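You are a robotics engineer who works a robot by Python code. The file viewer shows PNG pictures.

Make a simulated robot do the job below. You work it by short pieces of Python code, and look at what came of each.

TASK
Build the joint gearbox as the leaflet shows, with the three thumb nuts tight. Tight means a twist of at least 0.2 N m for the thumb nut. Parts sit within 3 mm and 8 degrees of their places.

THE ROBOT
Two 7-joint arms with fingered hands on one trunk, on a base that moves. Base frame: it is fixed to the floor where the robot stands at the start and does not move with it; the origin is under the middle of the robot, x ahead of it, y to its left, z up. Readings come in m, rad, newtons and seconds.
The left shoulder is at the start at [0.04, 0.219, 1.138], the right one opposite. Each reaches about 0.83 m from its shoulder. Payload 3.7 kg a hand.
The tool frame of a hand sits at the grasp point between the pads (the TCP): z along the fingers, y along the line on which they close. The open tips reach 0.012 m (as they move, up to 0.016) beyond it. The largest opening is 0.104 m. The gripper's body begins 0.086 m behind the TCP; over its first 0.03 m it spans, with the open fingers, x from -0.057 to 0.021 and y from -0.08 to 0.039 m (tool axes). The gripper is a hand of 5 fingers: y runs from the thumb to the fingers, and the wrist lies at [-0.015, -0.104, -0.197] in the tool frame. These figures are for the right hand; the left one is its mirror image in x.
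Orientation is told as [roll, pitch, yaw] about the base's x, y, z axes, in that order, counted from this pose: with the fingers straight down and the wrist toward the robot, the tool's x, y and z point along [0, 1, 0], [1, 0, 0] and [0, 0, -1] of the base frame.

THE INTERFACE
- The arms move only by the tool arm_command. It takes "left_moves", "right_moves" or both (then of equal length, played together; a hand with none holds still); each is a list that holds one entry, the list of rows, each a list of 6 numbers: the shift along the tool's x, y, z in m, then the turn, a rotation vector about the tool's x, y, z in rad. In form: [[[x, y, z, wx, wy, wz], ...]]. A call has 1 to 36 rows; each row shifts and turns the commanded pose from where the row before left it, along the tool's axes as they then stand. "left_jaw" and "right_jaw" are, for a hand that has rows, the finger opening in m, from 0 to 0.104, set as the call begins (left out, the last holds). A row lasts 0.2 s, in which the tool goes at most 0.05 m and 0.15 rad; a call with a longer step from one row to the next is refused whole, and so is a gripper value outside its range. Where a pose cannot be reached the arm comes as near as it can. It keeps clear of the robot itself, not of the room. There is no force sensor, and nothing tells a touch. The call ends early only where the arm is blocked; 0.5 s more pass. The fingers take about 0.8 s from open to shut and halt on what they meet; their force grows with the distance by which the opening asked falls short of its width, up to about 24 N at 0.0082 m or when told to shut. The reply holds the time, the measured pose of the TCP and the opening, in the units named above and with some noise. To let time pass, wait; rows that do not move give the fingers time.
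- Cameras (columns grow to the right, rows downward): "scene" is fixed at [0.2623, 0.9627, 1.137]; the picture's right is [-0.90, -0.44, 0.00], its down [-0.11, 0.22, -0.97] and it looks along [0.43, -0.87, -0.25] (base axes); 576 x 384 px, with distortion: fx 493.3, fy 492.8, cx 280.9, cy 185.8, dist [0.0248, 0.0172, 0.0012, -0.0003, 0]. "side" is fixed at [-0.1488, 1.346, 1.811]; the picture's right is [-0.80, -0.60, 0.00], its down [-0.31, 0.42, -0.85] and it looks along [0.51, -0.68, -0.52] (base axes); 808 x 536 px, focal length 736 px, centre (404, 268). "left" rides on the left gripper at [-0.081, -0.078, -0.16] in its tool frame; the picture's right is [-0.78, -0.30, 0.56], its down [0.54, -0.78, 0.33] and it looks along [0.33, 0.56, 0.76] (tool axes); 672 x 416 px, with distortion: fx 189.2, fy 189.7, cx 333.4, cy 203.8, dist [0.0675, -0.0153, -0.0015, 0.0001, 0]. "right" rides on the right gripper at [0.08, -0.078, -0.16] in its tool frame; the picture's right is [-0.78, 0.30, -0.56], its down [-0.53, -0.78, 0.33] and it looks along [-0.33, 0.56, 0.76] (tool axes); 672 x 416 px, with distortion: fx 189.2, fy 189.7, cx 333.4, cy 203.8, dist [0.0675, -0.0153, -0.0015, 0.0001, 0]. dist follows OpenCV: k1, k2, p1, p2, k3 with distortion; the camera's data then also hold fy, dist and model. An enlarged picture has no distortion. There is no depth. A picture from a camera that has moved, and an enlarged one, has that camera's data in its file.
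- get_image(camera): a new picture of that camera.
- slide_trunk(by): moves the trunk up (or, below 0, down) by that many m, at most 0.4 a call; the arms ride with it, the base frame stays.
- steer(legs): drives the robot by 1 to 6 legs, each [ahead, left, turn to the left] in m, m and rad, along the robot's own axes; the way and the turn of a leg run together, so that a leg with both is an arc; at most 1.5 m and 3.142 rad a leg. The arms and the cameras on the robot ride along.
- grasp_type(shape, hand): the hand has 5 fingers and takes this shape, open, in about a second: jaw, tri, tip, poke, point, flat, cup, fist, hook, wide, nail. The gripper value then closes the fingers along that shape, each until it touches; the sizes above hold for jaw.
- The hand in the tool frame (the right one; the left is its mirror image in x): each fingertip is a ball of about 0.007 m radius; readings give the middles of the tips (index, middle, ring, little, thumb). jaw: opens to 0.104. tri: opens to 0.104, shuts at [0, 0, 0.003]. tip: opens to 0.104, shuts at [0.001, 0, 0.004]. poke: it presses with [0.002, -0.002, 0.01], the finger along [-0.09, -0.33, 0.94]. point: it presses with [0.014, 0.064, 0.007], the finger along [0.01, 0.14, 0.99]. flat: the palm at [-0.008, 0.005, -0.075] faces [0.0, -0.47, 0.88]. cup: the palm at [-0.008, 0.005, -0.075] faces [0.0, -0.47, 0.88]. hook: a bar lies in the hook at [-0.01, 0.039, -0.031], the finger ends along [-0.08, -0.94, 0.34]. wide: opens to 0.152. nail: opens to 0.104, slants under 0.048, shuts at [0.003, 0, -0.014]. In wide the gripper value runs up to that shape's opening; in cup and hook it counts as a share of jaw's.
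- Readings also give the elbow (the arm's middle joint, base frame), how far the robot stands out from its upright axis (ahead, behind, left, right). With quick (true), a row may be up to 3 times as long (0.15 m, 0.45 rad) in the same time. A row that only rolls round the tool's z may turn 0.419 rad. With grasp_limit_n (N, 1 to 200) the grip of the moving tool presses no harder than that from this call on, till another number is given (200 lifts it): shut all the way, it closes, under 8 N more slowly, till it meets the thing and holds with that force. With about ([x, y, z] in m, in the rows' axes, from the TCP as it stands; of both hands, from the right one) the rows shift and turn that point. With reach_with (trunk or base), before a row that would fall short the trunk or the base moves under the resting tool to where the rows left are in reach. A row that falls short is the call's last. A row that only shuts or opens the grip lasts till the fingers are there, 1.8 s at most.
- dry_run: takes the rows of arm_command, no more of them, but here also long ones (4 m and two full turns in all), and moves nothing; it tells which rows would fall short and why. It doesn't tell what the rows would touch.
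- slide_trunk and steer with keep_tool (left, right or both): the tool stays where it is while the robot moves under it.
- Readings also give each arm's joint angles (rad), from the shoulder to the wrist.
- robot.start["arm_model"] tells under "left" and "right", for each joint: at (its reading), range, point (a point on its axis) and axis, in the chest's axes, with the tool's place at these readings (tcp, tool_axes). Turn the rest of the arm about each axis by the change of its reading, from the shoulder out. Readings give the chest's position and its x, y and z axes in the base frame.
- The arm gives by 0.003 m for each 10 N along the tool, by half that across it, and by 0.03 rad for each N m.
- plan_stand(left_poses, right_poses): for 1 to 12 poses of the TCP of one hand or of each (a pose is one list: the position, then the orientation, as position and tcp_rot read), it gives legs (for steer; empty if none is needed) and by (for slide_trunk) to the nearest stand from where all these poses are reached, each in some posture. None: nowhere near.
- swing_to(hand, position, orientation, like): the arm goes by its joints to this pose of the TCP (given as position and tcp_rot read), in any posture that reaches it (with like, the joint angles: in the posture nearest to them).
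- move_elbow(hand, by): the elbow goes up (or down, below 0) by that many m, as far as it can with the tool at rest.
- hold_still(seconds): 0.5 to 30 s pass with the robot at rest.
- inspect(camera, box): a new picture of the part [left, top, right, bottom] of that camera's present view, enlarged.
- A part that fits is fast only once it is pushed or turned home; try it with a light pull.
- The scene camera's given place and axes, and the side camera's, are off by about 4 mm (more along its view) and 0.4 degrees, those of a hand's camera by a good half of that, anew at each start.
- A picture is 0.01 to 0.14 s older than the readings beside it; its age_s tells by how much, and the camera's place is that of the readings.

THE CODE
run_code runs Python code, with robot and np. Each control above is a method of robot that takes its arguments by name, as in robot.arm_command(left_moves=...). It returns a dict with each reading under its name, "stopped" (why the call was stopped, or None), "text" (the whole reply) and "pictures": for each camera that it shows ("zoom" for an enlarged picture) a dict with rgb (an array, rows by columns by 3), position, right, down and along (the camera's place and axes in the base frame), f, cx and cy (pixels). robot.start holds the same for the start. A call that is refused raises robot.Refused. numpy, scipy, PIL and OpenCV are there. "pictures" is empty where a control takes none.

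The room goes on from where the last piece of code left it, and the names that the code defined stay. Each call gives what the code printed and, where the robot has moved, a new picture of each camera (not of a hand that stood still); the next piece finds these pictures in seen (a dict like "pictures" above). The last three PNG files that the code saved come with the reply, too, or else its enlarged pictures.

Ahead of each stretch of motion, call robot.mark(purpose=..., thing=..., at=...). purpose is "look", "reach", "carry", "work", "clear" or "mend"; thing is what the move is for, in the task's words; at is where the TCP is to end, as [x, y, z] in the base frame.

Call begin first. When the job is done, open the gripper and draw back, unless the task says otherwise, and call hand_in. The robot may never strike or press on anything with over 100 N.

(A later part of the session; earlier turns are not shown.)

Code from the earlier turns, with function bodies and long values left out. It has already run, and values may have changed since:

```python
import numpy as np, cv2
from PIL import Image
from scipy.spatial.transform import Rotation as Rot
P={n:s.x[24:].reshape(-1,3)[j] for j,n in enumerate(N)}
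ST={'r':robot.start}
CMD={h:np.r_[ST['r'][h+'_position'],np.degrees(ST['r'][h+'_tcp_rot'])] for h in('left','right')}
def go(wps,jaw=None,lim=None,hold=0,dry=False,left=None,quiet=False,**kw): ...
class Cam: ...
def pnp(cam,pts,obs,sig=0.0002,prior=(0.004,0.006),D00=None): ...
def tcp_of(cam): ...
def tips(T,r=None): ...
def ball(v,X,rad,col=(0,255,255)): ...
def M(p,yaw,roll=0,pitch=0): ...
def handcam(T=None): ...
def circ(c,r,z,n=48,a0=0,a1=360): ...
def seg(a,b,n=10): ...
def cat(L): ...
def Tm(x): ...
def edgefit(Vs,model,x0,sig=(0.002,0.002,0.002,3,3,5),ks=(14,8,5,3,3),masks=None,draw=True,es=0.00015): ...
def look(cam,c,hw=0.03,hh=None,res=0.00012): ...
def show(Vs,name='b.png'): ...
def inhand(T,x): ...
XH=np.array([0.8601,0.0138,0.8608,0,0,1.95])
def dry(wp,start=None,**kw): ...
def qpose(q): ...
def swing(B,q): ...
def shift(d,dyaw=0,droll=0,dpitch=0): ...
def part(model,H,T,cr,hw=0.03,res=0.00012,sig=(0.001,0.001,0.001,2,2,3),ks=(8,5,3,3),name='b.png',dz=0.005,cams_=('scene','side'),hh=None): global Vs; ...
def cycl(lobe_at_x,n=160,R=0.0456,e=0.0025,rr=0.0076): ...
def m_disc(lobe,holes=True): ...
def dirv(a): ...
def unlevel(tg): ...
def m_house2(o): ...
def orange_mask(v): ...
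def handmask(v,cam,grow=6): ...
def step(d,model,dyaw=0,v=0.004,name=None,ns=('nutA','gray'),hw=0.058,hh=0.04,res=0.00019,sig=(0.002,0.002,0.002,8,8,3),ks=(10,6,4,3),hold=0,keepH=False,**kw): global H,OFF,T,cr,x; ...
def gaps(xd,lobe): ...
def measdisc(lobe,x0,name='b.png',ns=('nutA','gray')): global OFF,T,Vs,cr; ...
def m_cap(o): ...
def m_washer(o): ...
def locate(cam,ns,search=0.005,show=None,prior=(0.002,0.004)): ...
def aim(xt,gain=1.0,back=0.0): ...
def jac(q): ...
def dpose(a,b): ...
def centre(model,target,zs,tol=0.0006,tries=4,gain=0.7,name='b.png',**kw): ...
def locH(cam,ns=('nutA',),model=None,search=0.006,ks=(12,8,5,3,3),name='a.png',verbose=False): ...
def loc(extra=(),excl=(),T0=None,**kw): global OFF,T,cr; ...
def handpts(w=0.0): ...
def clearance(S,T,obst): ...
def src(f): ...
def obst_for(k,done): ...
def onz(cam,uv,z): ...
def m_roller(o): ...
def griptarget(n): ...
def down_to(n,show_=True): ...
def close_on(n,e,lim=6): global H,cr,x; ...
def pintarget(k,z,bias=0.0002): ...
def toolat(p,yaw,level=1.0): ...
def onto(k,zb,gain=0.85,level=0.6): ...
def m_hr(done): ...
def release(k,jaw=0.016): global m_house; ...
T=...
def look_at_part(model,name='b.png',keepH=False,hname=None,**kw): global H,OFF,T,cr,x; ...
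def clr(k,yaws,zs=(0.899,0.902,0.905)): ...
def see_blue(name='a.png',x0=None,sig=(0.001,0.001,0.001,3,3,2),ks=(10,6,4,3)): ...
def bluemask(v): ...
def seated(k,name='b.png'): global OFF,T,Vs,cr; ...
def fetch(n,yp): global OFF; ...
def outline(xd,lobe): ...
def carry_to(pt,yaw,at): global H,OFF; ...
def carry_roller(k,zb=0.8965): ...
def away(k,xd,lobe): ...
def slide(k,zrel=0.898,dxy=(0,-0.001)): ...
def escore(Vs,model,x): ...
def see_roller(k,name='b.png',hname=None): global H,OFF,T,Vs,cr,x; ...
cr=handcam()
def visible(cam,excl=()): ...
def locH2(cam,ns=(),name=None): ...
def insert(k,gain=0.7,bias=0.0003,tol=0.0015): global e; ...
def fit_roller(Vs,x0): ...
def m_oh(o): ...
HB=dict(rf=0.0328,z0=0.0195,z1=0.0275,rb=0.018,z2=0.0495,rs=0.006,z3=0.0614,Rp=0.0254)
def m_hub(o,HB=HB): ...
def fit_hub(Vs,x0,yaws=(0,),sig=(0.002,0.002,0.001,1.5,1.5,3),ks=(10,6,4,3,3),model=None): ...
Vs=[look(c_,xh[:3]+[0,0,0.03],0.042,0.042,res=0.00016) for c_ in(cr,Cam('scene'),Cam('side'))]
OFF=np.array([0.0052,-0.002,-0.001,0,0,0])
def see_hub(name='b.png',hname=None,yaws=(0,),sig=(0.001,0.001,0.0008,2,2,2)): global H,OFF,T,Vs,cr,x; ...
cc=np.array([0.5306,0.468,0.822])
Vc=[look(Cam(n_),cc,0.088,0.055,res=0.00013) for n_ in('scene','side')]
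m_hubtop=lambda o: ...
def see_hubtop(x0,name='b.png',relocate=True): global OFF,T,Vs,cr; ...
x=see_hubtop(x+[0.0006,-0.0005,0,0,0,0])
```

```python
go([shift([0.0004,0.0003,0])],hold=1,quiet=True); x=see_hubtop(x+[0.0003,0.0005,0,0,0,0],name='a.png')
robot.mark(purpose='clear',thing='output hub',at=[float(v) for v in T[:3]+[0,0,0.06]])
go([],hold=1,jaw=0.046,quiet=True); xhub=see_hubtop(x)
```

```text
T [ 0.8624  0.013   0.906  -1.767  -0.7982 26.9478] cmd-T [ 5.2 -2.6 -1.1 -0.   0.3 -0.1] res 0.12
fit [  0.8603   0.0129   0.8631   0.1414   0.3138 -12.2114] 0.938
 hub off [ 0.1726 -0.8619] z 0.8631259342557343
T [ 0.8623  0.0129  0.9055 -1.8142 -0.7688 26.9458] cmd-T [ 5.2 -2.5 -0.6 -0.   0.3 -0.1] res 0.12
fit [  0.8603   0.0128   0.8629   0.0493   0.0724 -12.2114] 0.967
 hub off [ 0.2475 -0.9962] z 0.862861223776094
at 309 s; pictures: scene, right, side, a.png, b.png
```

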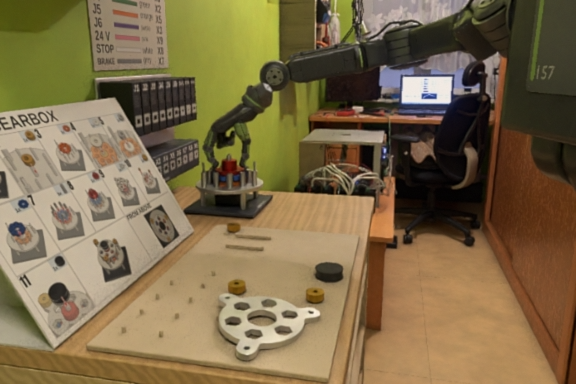

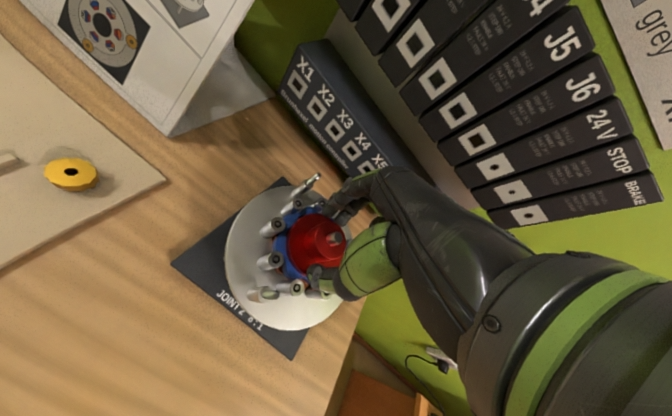

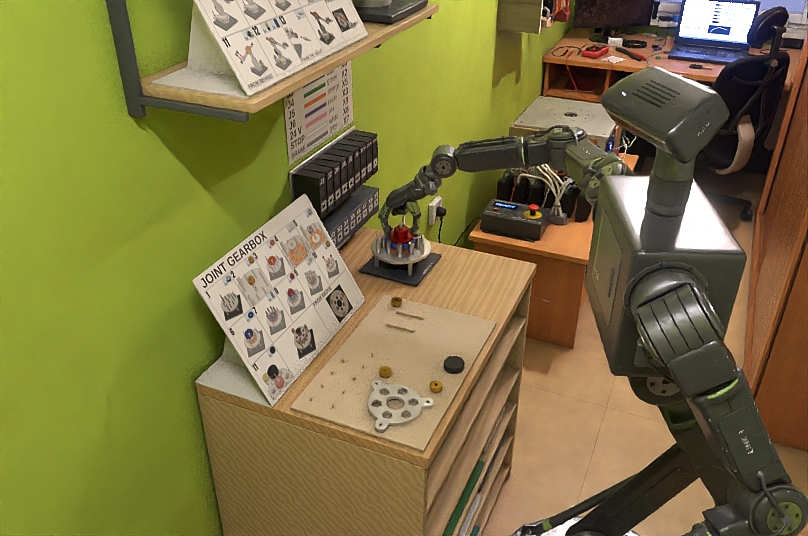

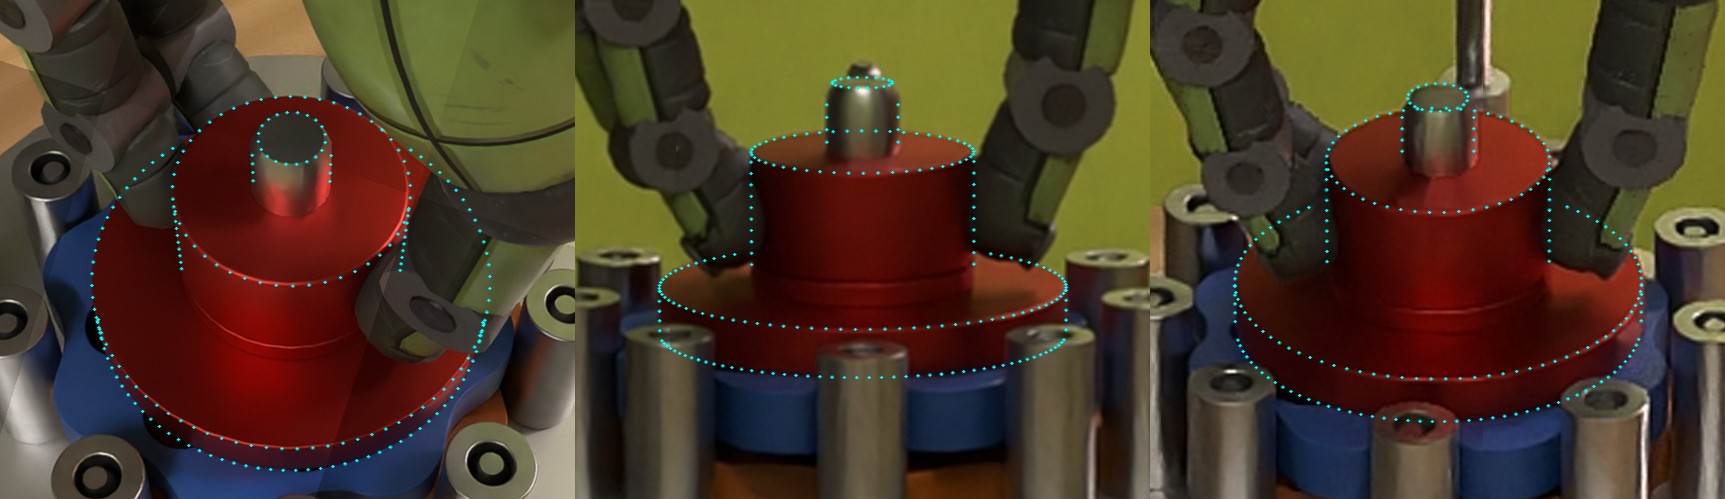

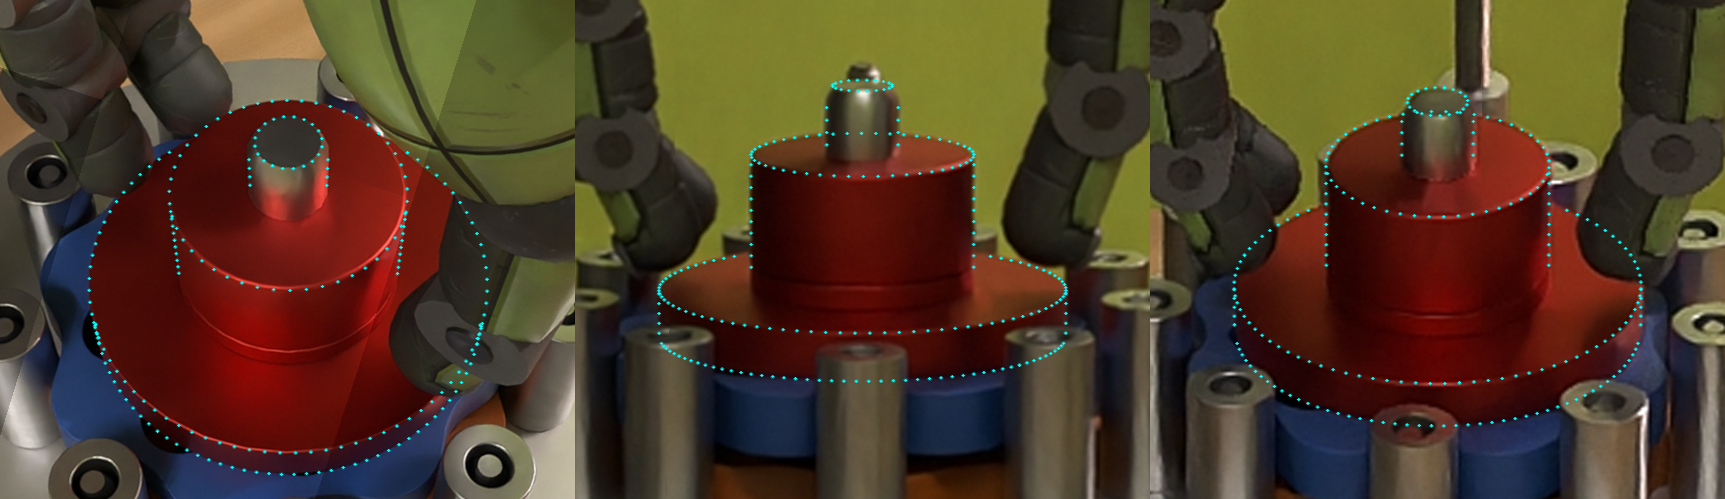

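```python
CV=dict(R=0.0537,rc=0.019,t=0.008,Re=0.0656,re=0.0116,rh=0.0037,Rx=0.0365,rx=0.0117)
def m_cover(o,CV=CV,hexes=True):
    t=CV['t']; L=[circ((0,0),CV['rc'],t,48)]; B=[]; al=np.degrees(np.arcsin(CV['re']/CV['R']))
    for j in range(3):
        a=120*j; u=np.array([np.cos(np.radians(a)),np.sin(np.radians(a))]); w=np.array([-u[1],u[0]]); c=u*CV['Re']
        L.append(circ(c,CV['rh'],t,20)); out=[circ(c,CV['re'],t,16,a-90,a+90),circ((0,0),CV['R'],t,36,a+al+1,a+120-al-1)]
        x0=np.sqrt(CV['R']**2-CV['re']**2)+0.001
        out.append(seg((*(u*x0-w*CV['re']),t),(*(c-w*CV['re']),t),5)); out.append(seg((*(c+w*CV['re']),t),(*(u*x0+w*CV['re']),t),5))
        L+=out; X,Tn=cat(out); nr=np.c_[Tn[:,1],-Tn[:,0]]; d=o[:2]-X[:,:2]; vis=(d*nr).sum(1)/np.linalg.norm(d,axis=1)>0.5
        L.append((X[vis]*[1,1,0],Tn[vis]))
    if hexes:
        for j in range(6):
            c=CV['Rx']*np.array([np.cos(j*np.pi/3),np.sin(j*np.pi/3)]); V_=[c+CV['rx']*np.array([np.cos(np.pi/6+i*np.pi/3),np.sin(np.pi/6+i*np.pi/3)]) for i in range(7)]
            for p_,q_ in zip(V_[:-1],V_[1:]): L.append(seg((*(p_*0.85+q_*0.15),t),(*(p_*0.15+q_*0.85),t),3))
    return cat(L)
nrm=np.cross(P['cv3']-P['cv1'],P['cv2']-P['cv1']); nrm/=np.linalg.norm(nrm)*np.sign(nrm[2]); ex=P['cv3']-P['cover']; ex-=nrm*(ex@nrm); ex/=np.linalg.norm(ex)
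xc=np.r_[P['cover']-0.008*nrm,Rot.from_matrix(np.c_[ex,np.cross(nrm,ex),nrm]).as_euler('xyz',degrees=True)]
xc=fit_hub(Vc,xc,model=m_cover,sig=(0.001,0.001,0.001,1,1,1))
for it in range(2):
  for key in CV:
    if key=='Re': continue
    b0=CV[key]; sc=[]
    for d_ in np.arange(-6,7)*1e-4: CV[key]=b0+d_; sc.append(escore(Vc,m_cover,xc))
    CV[key]=round(float(b0+(np.argmax(sc)-6)*1e-4),5)
  xc=fit_hub(Vc,xc,model=m_cover,sig=(0.001,0.001,0.001,1,1,1),ks=(4,3))
print(CV); show(Vc[:1],'a.png'); show(Vc[1:],'b.png')
p_,Q_=Tm(xc)
for a in(73,79,63,46,253): print(a,(p_+Q_@[0.0607*np.cos(np.radians(a-xc[5])),0.0607*np.sin(np.radians(a-xc[5])),CV['t']]).round(4))
```

```text
fit [  0.531    0.4681   0.8142  -4.0808   1.5209 103.1145] 0.833
fit [  0.531    0.4681   0.8142  -4.0878   1.5743 103.1077] 0.86
fit [  0.531    0.4681   0.8142  -4.0908   1.5787 103.1064] 0.859
{'R': 0.0535, 'rc': 0.0189, 't': 0.008, 'Re': 0.0656, 're': 0.0117, 'rh': 0.0037, 'Rx': 0.0367, 'rx': 0.0117}
73 [0.5481 0.5262 0.8229]
79 [0.5419 0.5277 0.8224]
63 [0.5578 0.5223 0.8237]
46 [0.5724 0.5119 0.8249]
253 [0.5127 0.4101 0.8214]
at 309 s; pictures: a.png, b.png
```

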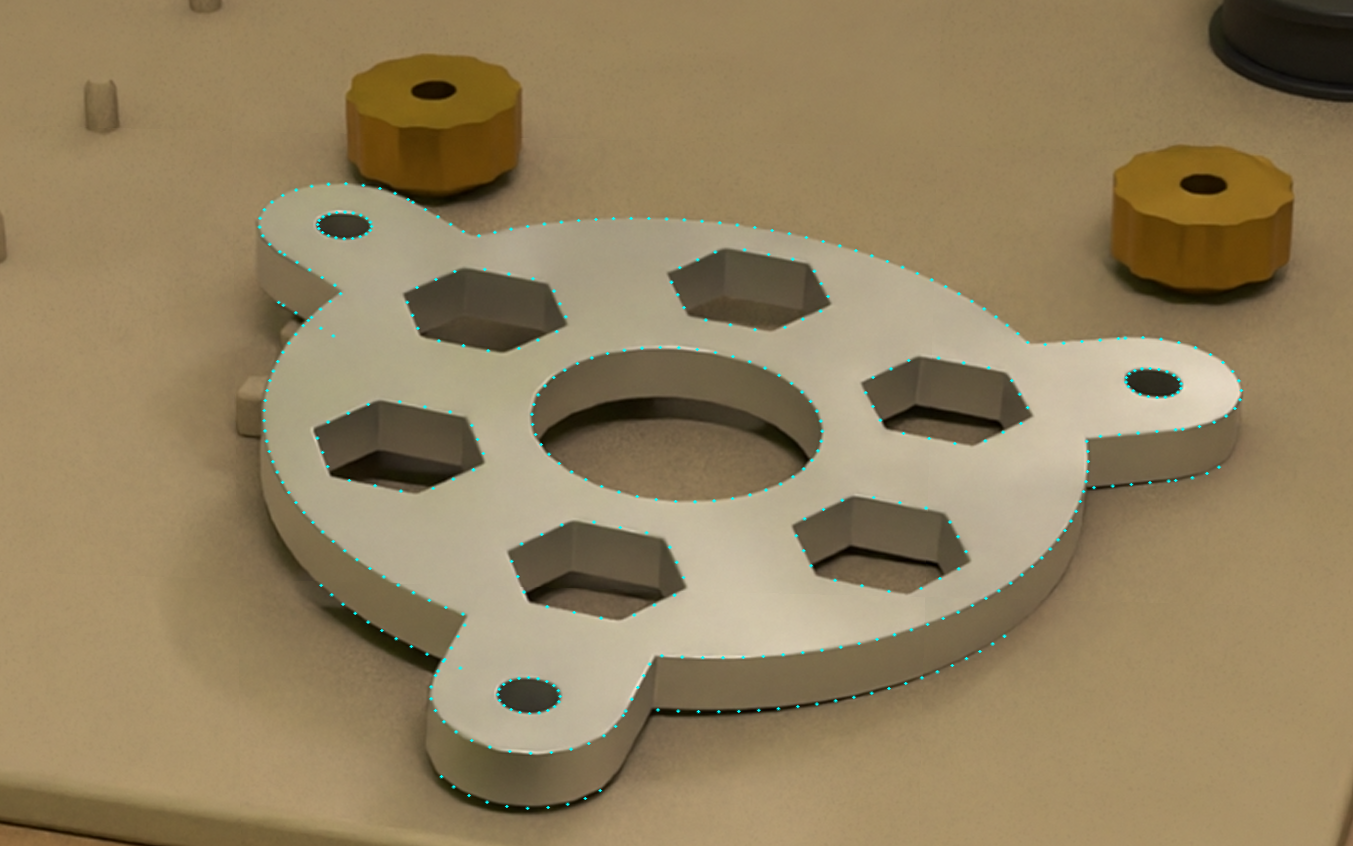

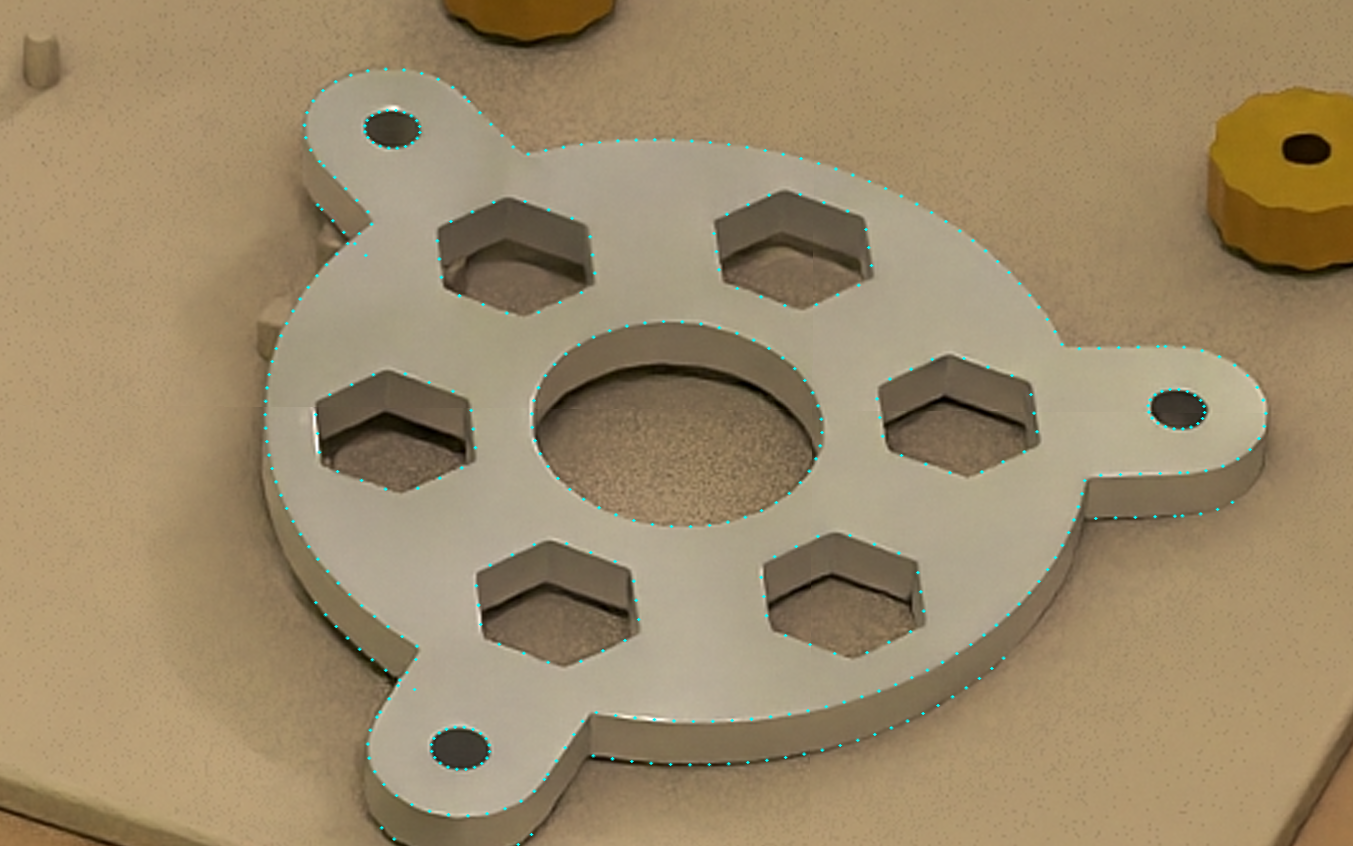

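```python
CV['R']=0.0536; CV['rc']=0.019
OFF=np.array([0.0046,-0.002,-0.0005,0,0,0]); yc=73
ctop=p_+Q_@[0,0,0.004]; g=np.r_[ctop[:2],0.8205]
a=shift([0,0,0.965-T[2]]); hv=M([g[0],g[1],0.862],yc); b=hv+[0,0,0.06,0,0,0]; mid=(a+b)/2+[0,0,0.02,0,0,0]
print(dry([(a,0.03),mid,b,(hv,0.025),M(g,yc,pitch=1)],v=0.047,blend=[0.02,0.1,0.04,0.01]))
robot.mark(purpose='reach',thing='cover',at=[float(v) for v in g])
go([(a,0.03),mid,b,(hv,0.025)],v=0.047,blend=[0.02,0.1,0.04])
ST['r']=robot.grasp_type(shape='wide',hand='right'); print(ST['r']['right_fingertips'],ST['r']['right_gripper_width'])
def locC(x0,name='b.png',extra=()):
    "place the hand camera against the cover lying on the mat"
    global cr,T,OFF
    cr=handcam(); ns=[n for n in visible(cr) if n in('nutB','nutC','cap')]
    L=np.vstack([circ((0,0),0.06,0.008,6)[0]]); p0,Q0=Tm(x0)
    for it,ks in enumerate([(16,10,6,4),(6,4,3)]):
        v=look(cr,p0+[0,0,0.004],0.09,0.08,res=0.00018)
        xx=edgefit([v],m_cover,x0,sig=(0.003,0.003,0.002,0.4,0.4,0.6),ks=ks,masks=[handmask(v,cr)],es=0.0002); p1,Q1=Tm(xx)
        pnp(cr,list(L@Q0.T+p0),list(L@Q1.T+p1),D00=cr.D00,prior=(0.003,0.005))
    T=tcp_of(cr); OFF=CMD['right']-T; print('T',T,'cmd-T',OFF*[1e3,1e3,1e3,1,1,1],ns); show([v],name); return v
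v=locC(xc)
```

```text
(19, 'every row is in reach')
t 313.7 stop None pos [0.5349, 0.4663, 0.8618] rpy [-0.11  0.17 72.77] w 0.0448 q [0.918, 0.552, -1.237, 1.885, 0.693, -1.14, 0.586] chest [0.14, 0.2294, 1.1986]
  rows 17 cmd [ 0.5353  0.4661  0.8615  0.      0.     73.    ] tips [[0.0093, 0.0314, 0.0045], [-0.0088, 0.0299, 0.0033], [0.0002, -0.0309, 0.0024]]
[[0.0061, 0.0807, -0.0125], [-0.0105, 0.0817, -0.0126], [-0.0285, 0.076, -0.0125], [-0.0453, 0.0714, -0.0298], [0.0001, -0.0831, -0.0141]] 0.1508
T [ 0.5303  0.468   0.8616 -0.0025  0.0316 72.8212] cmd-T [ 4.9663 -1.8846 -0.068   0.0025 -0.0316  0.1788] ['nutC', 'nutB']
at 315 s; pictures: scene, right, side, b.png
```

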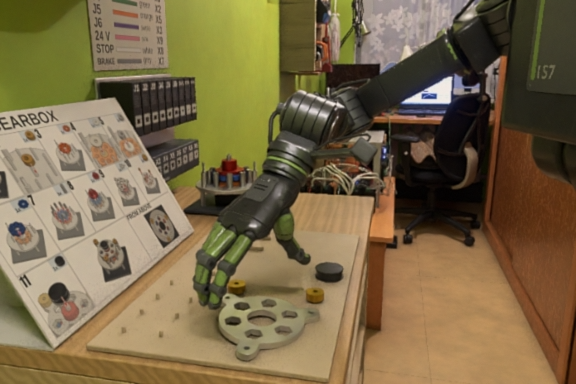

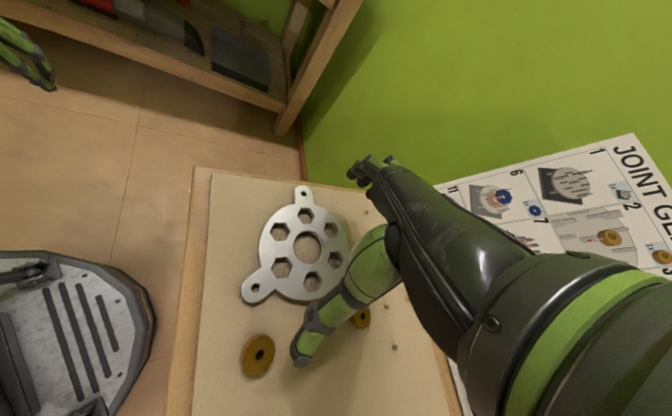

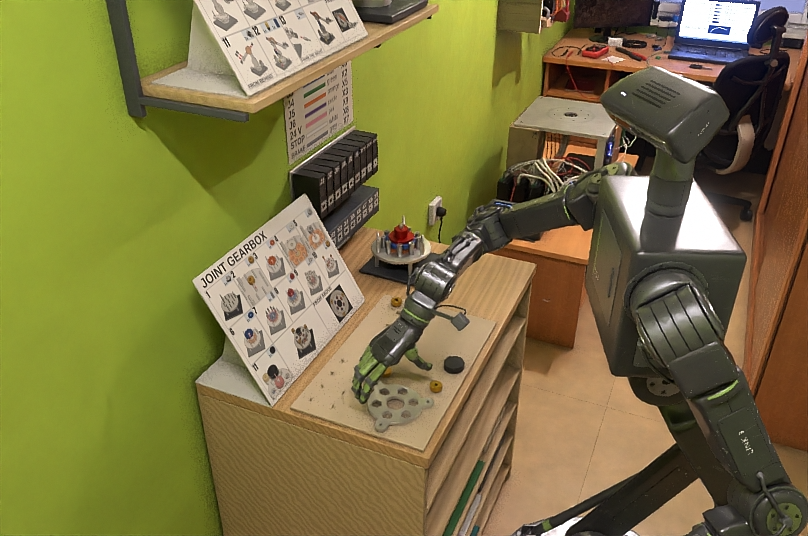

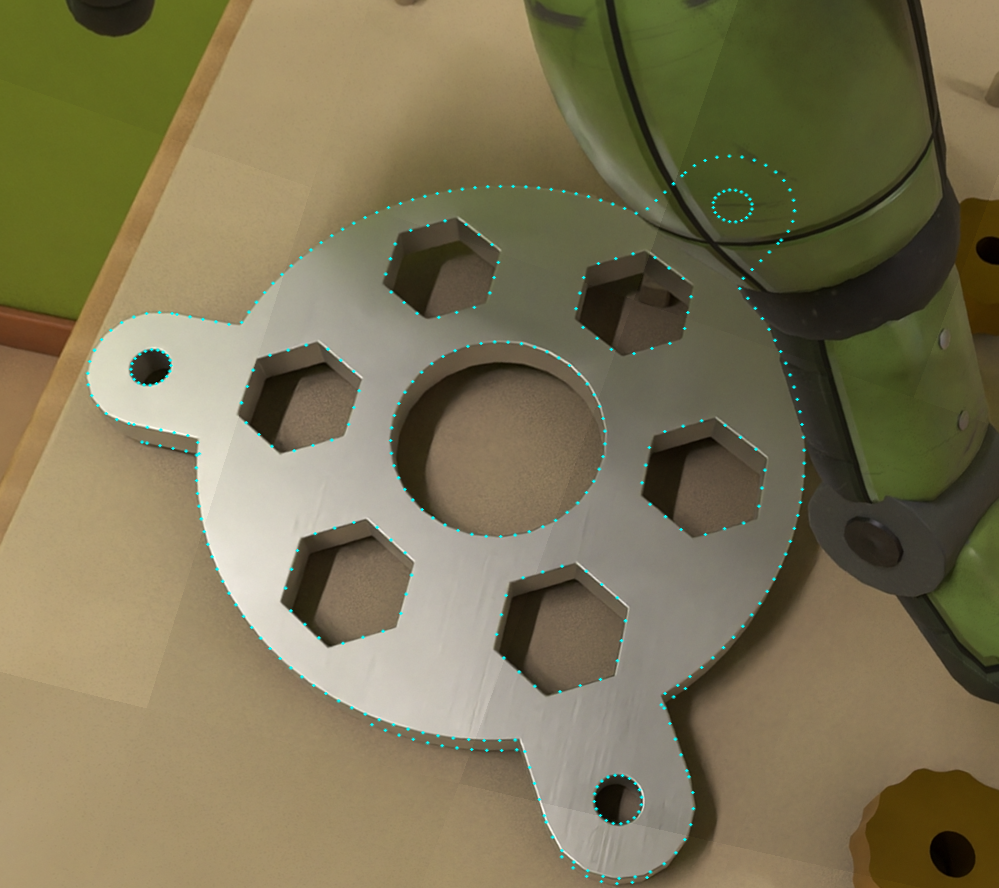

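```python
go([shift([0.0003,0,-0.028],0,0,0.6)],v=0.014,jaw=0.118,hold=1)
print(ST['r']['right_fingertips']); v=locC(xc,name='a.png')
print(tips(T))
def views5(T,c,hw,hh,res,name='b.png',cams_=('scene','side')):
    vs=[]
    for cam in [Cam(n) for n in cams_]:
        v=cam.look(c,hw,hh,res=res)
        for X in tips(T): ball(v,X,0.007)
        vs.append(v['rgb'])
    Image.fromarray(np.vstack(vs)).save(name)
views5(T,ctop+[0,0,0.012],0.09,0.045,0.00015)
```

```text
t 316.1 stop None pos [0.5347, 0.4675, 0.8329] rpy [-0.06  0.63 72.94] w 0.1174 q [0.874, 0.539, -1.257, 1.831, 0.656, -1.087, 0.574] chest [0.14, 0.2294, 1.1986]
  rows 5 cmd [ 0.5356  0.4661  0.8335  0.      0.6    73.    ] tips [[0.0063, 0.0644, -0.0004], [-0.0113, 0.0646, 0.0], [0.0, -0.0656, -0.0024]]
[[0.0063, 0.0644, -0.0004], [-0.0113, 0.0646, 0.0], [-0.028, 0.0654, -0.0041], [-0.0427, 0.0645, -0.0232], [0.0, -0.0656, -0.0024]]
T [ 0.53    0.4677  0.8333 -0.0208  0.6496 72.779 ] cmd-T [ 5.5846 -1.5952  0.2133  0.0208 -0.0496  0.221 ] ['nutC', 'nutB']
[[0.5431 0.5311 0.833 ]
 [0.5599 0.5261 0.8326]
 [0.5761 0.5219 0.8367]
 [0.59   0.5169 0.8558]
 [0.5106 0.4051 0.8364]]
at 316 s; pictures: scene, right, side, a.png, b.png
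```

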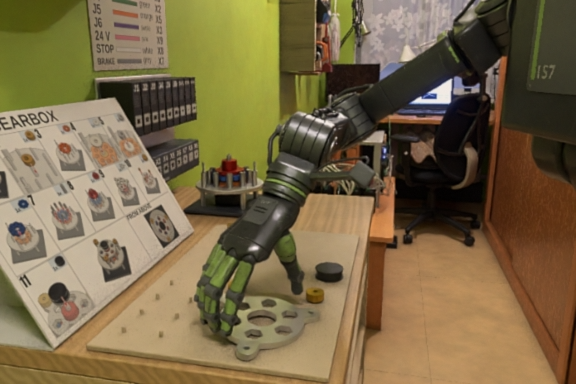

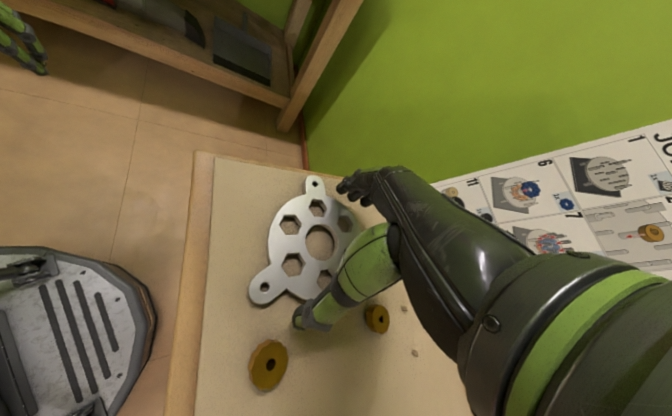

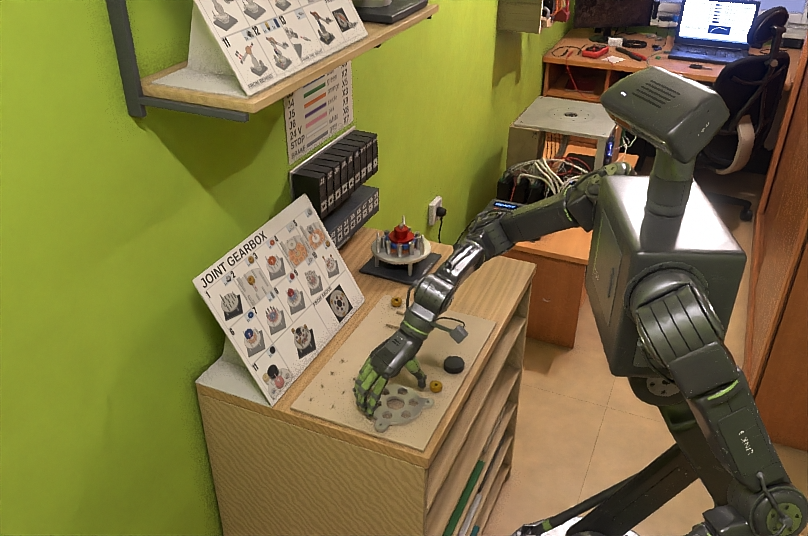

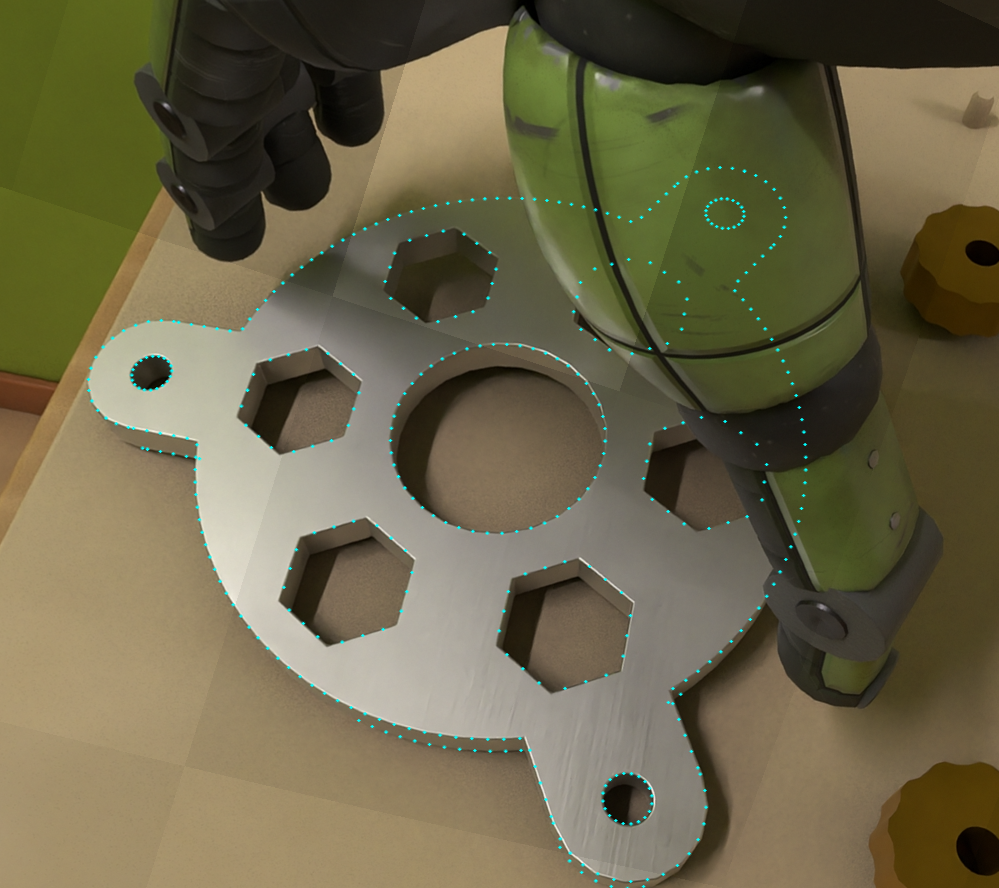

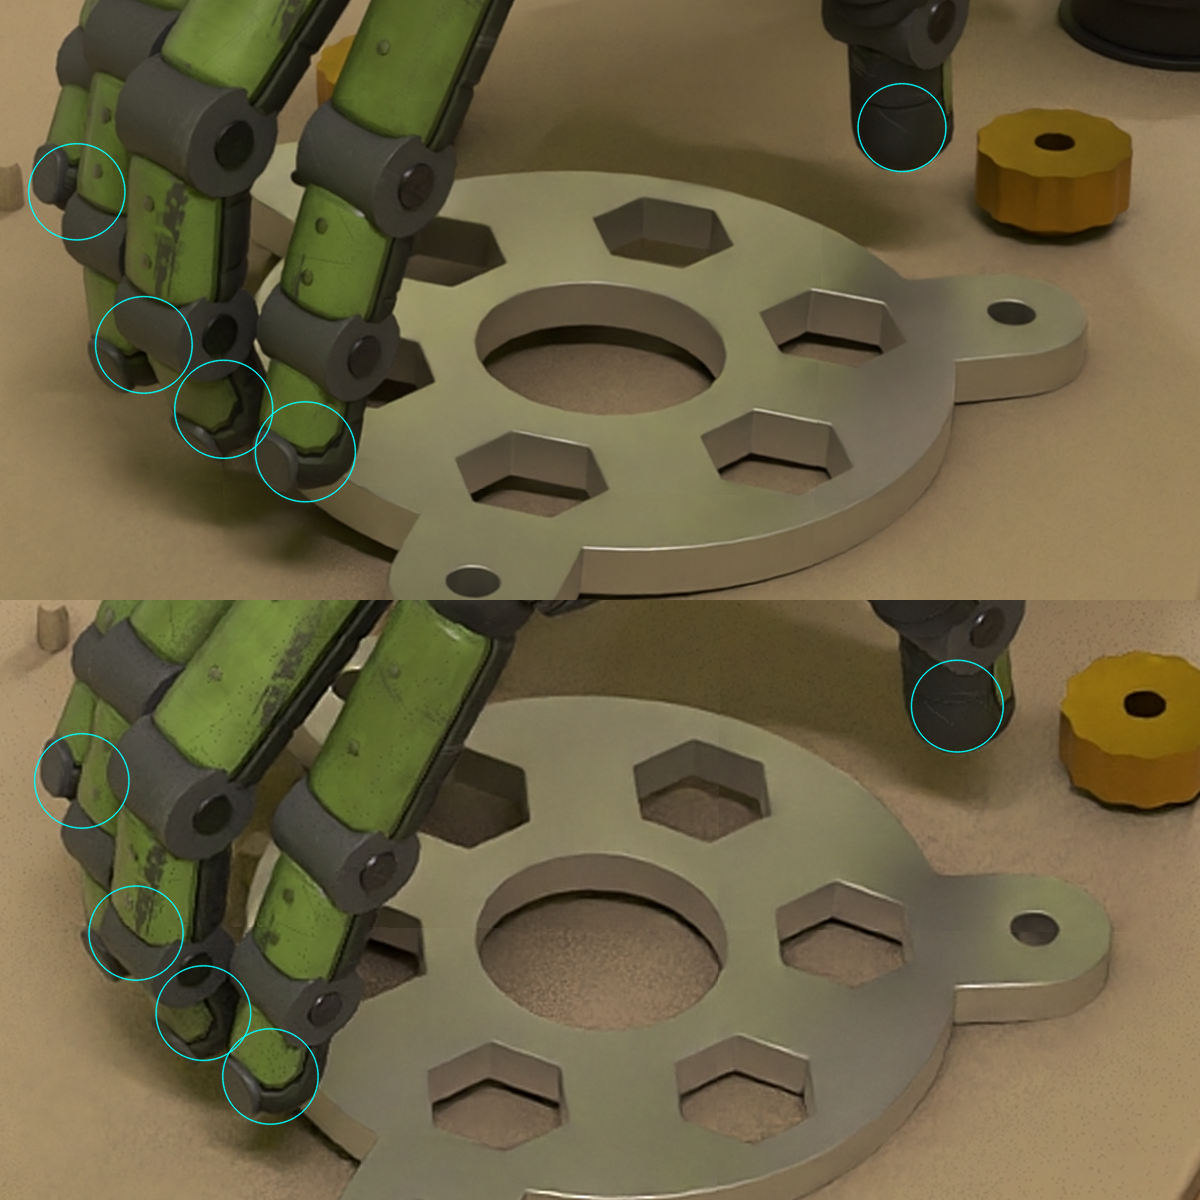

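```python
go([shift([0.0005,0.0003,-0.0133],0,0,-1.6)],v=0.008,hold=1,quiet=True)
v=locC(xc,name='a.png'); print(tips(T)); views5(T,ctop+[0,0,0.008],0.09,0.04,0.00015)
```

```text
T [ 0.5307  0.4681  0.8206 -0.1254 -0.9742 72.8423] cmd-T [ 5.355  -1.7415 -0.4115  0.1254 -0.0258  0.1577] ['nutC', 'nutB']
[[0.5443 0.5319 0.8224]
 [0.5612 0.5281 0.8218]
 [0.5768 0.5223 0.8259]
 [0.5904 0.5168 0.845 ]
 [0.5101 0.4044 0.8225]]
at 317 s; pictures: scene, right, side, a.png, b.png
```

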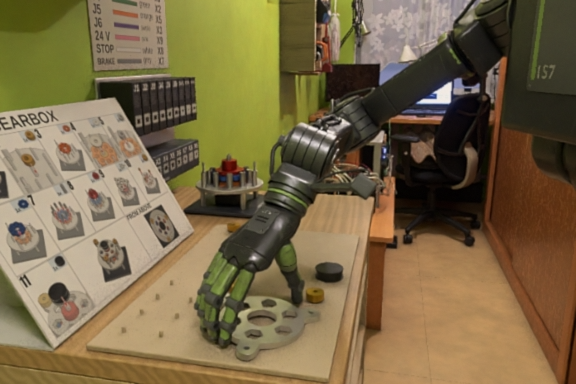

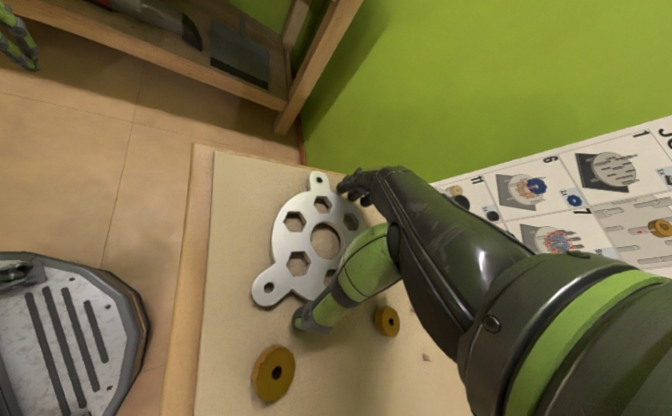

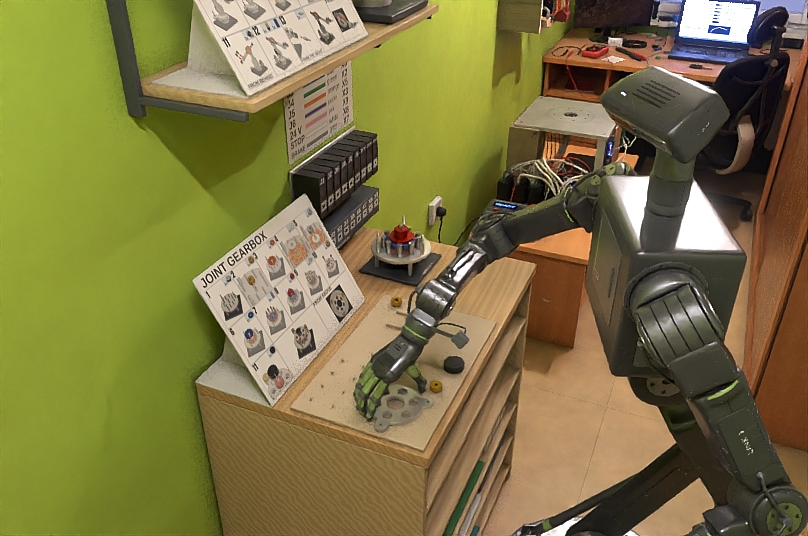

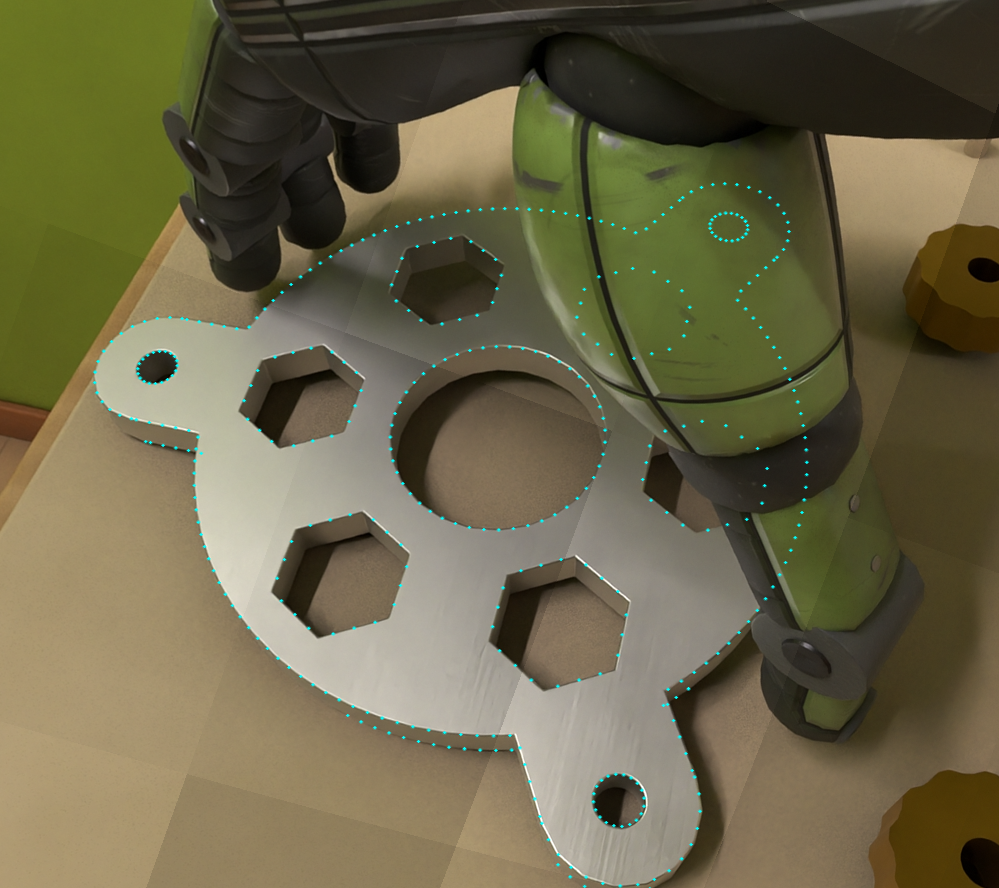

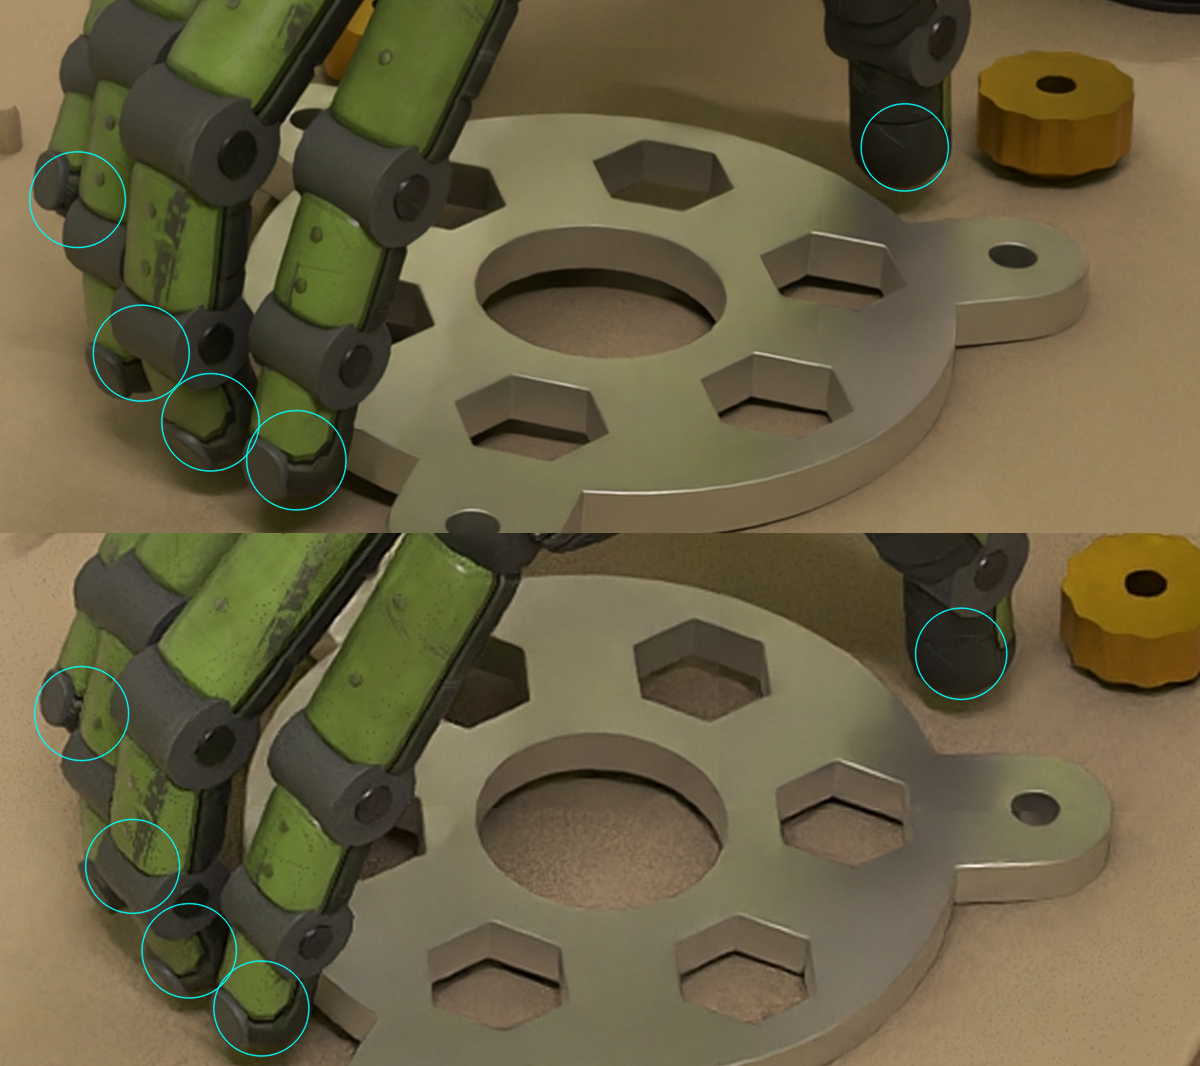

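```python
go([shift([0,0,-0.0009])],quiet=True)
r=go([],hold=1,jaw=0.0,lim=12); print(r['right_fingertips'])
loc(extra=['nutB','nutC'],excl=['cv1','cv2','cv3']); print(tips(T)); views5(T,ctop+[0,0,0.008],0.09,0.04,0.00015,name='a.png')
Vs=[look(c_,xc[:3]+[0,0,0.004],0.088,0.06,res=0.00026) for c_ in(cr,Cam('scene'),Cam('side'))]
x=fit_hub(Vs,xc,model=m_cover,sig=(0.002,0.002,0.001,2,2,2)); show(Vs,'b.png'); H=inhand(T,x); print(H[0]*1e3,H[1][:,2])
```

```text
t 318.9 stop None pos [0.5344, 0.4673, 0.8202] rpy [-0.11 -0.97 72.94] w 0.1035 q [0.84, 0.545, -1.262, 1.819, 0.609, -1.033, 0.576] chest [0.1396, 0.229, 1.1987]
  rows 1 cmd [ 0.5361  0.4664  0.8193  0.     -1.     73.    ] tips [[0.0068, 0.0583, 0.0027], [-0.011, 0.0587, 0.0044], [0.0005, -0.0602, 0.0008]]
[[0.0068, 0.0583, 0.0027], [-0.011, 0.0587, 0.0044], [-0.0275, 0.0537, 0.0], [-0.0435, 0.0531, -0.017], [0.0005, -0.0602, 0.0008]]
{'nutC': 0.05, 'nutB': 0.05} 
 T [ 0.5306  0.4684  0.8202 -0.0458 -1.0388 72.8841] cmd-T [ 5.4889 -1.9863 -0.9064  0.0458  0.0388  0.1159]
[[0.5413 0.5262 0.8186]
 [0.5584 0.5213 0.8169]
 [0.5727 0.5116 0.8212]
 [0.5877 0.506  0.8382]
 [0.5124 0.411  0.8183]]
fit [  0.5308   0.4672   0.8139  -4.1355   1.6885 103.1227] 0.856
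[-0.5281 -1.1752  6.2485] [ 0.0763  0.0071 -0.9971]
at 319 s; pictures: scene, right, side, a.png
```

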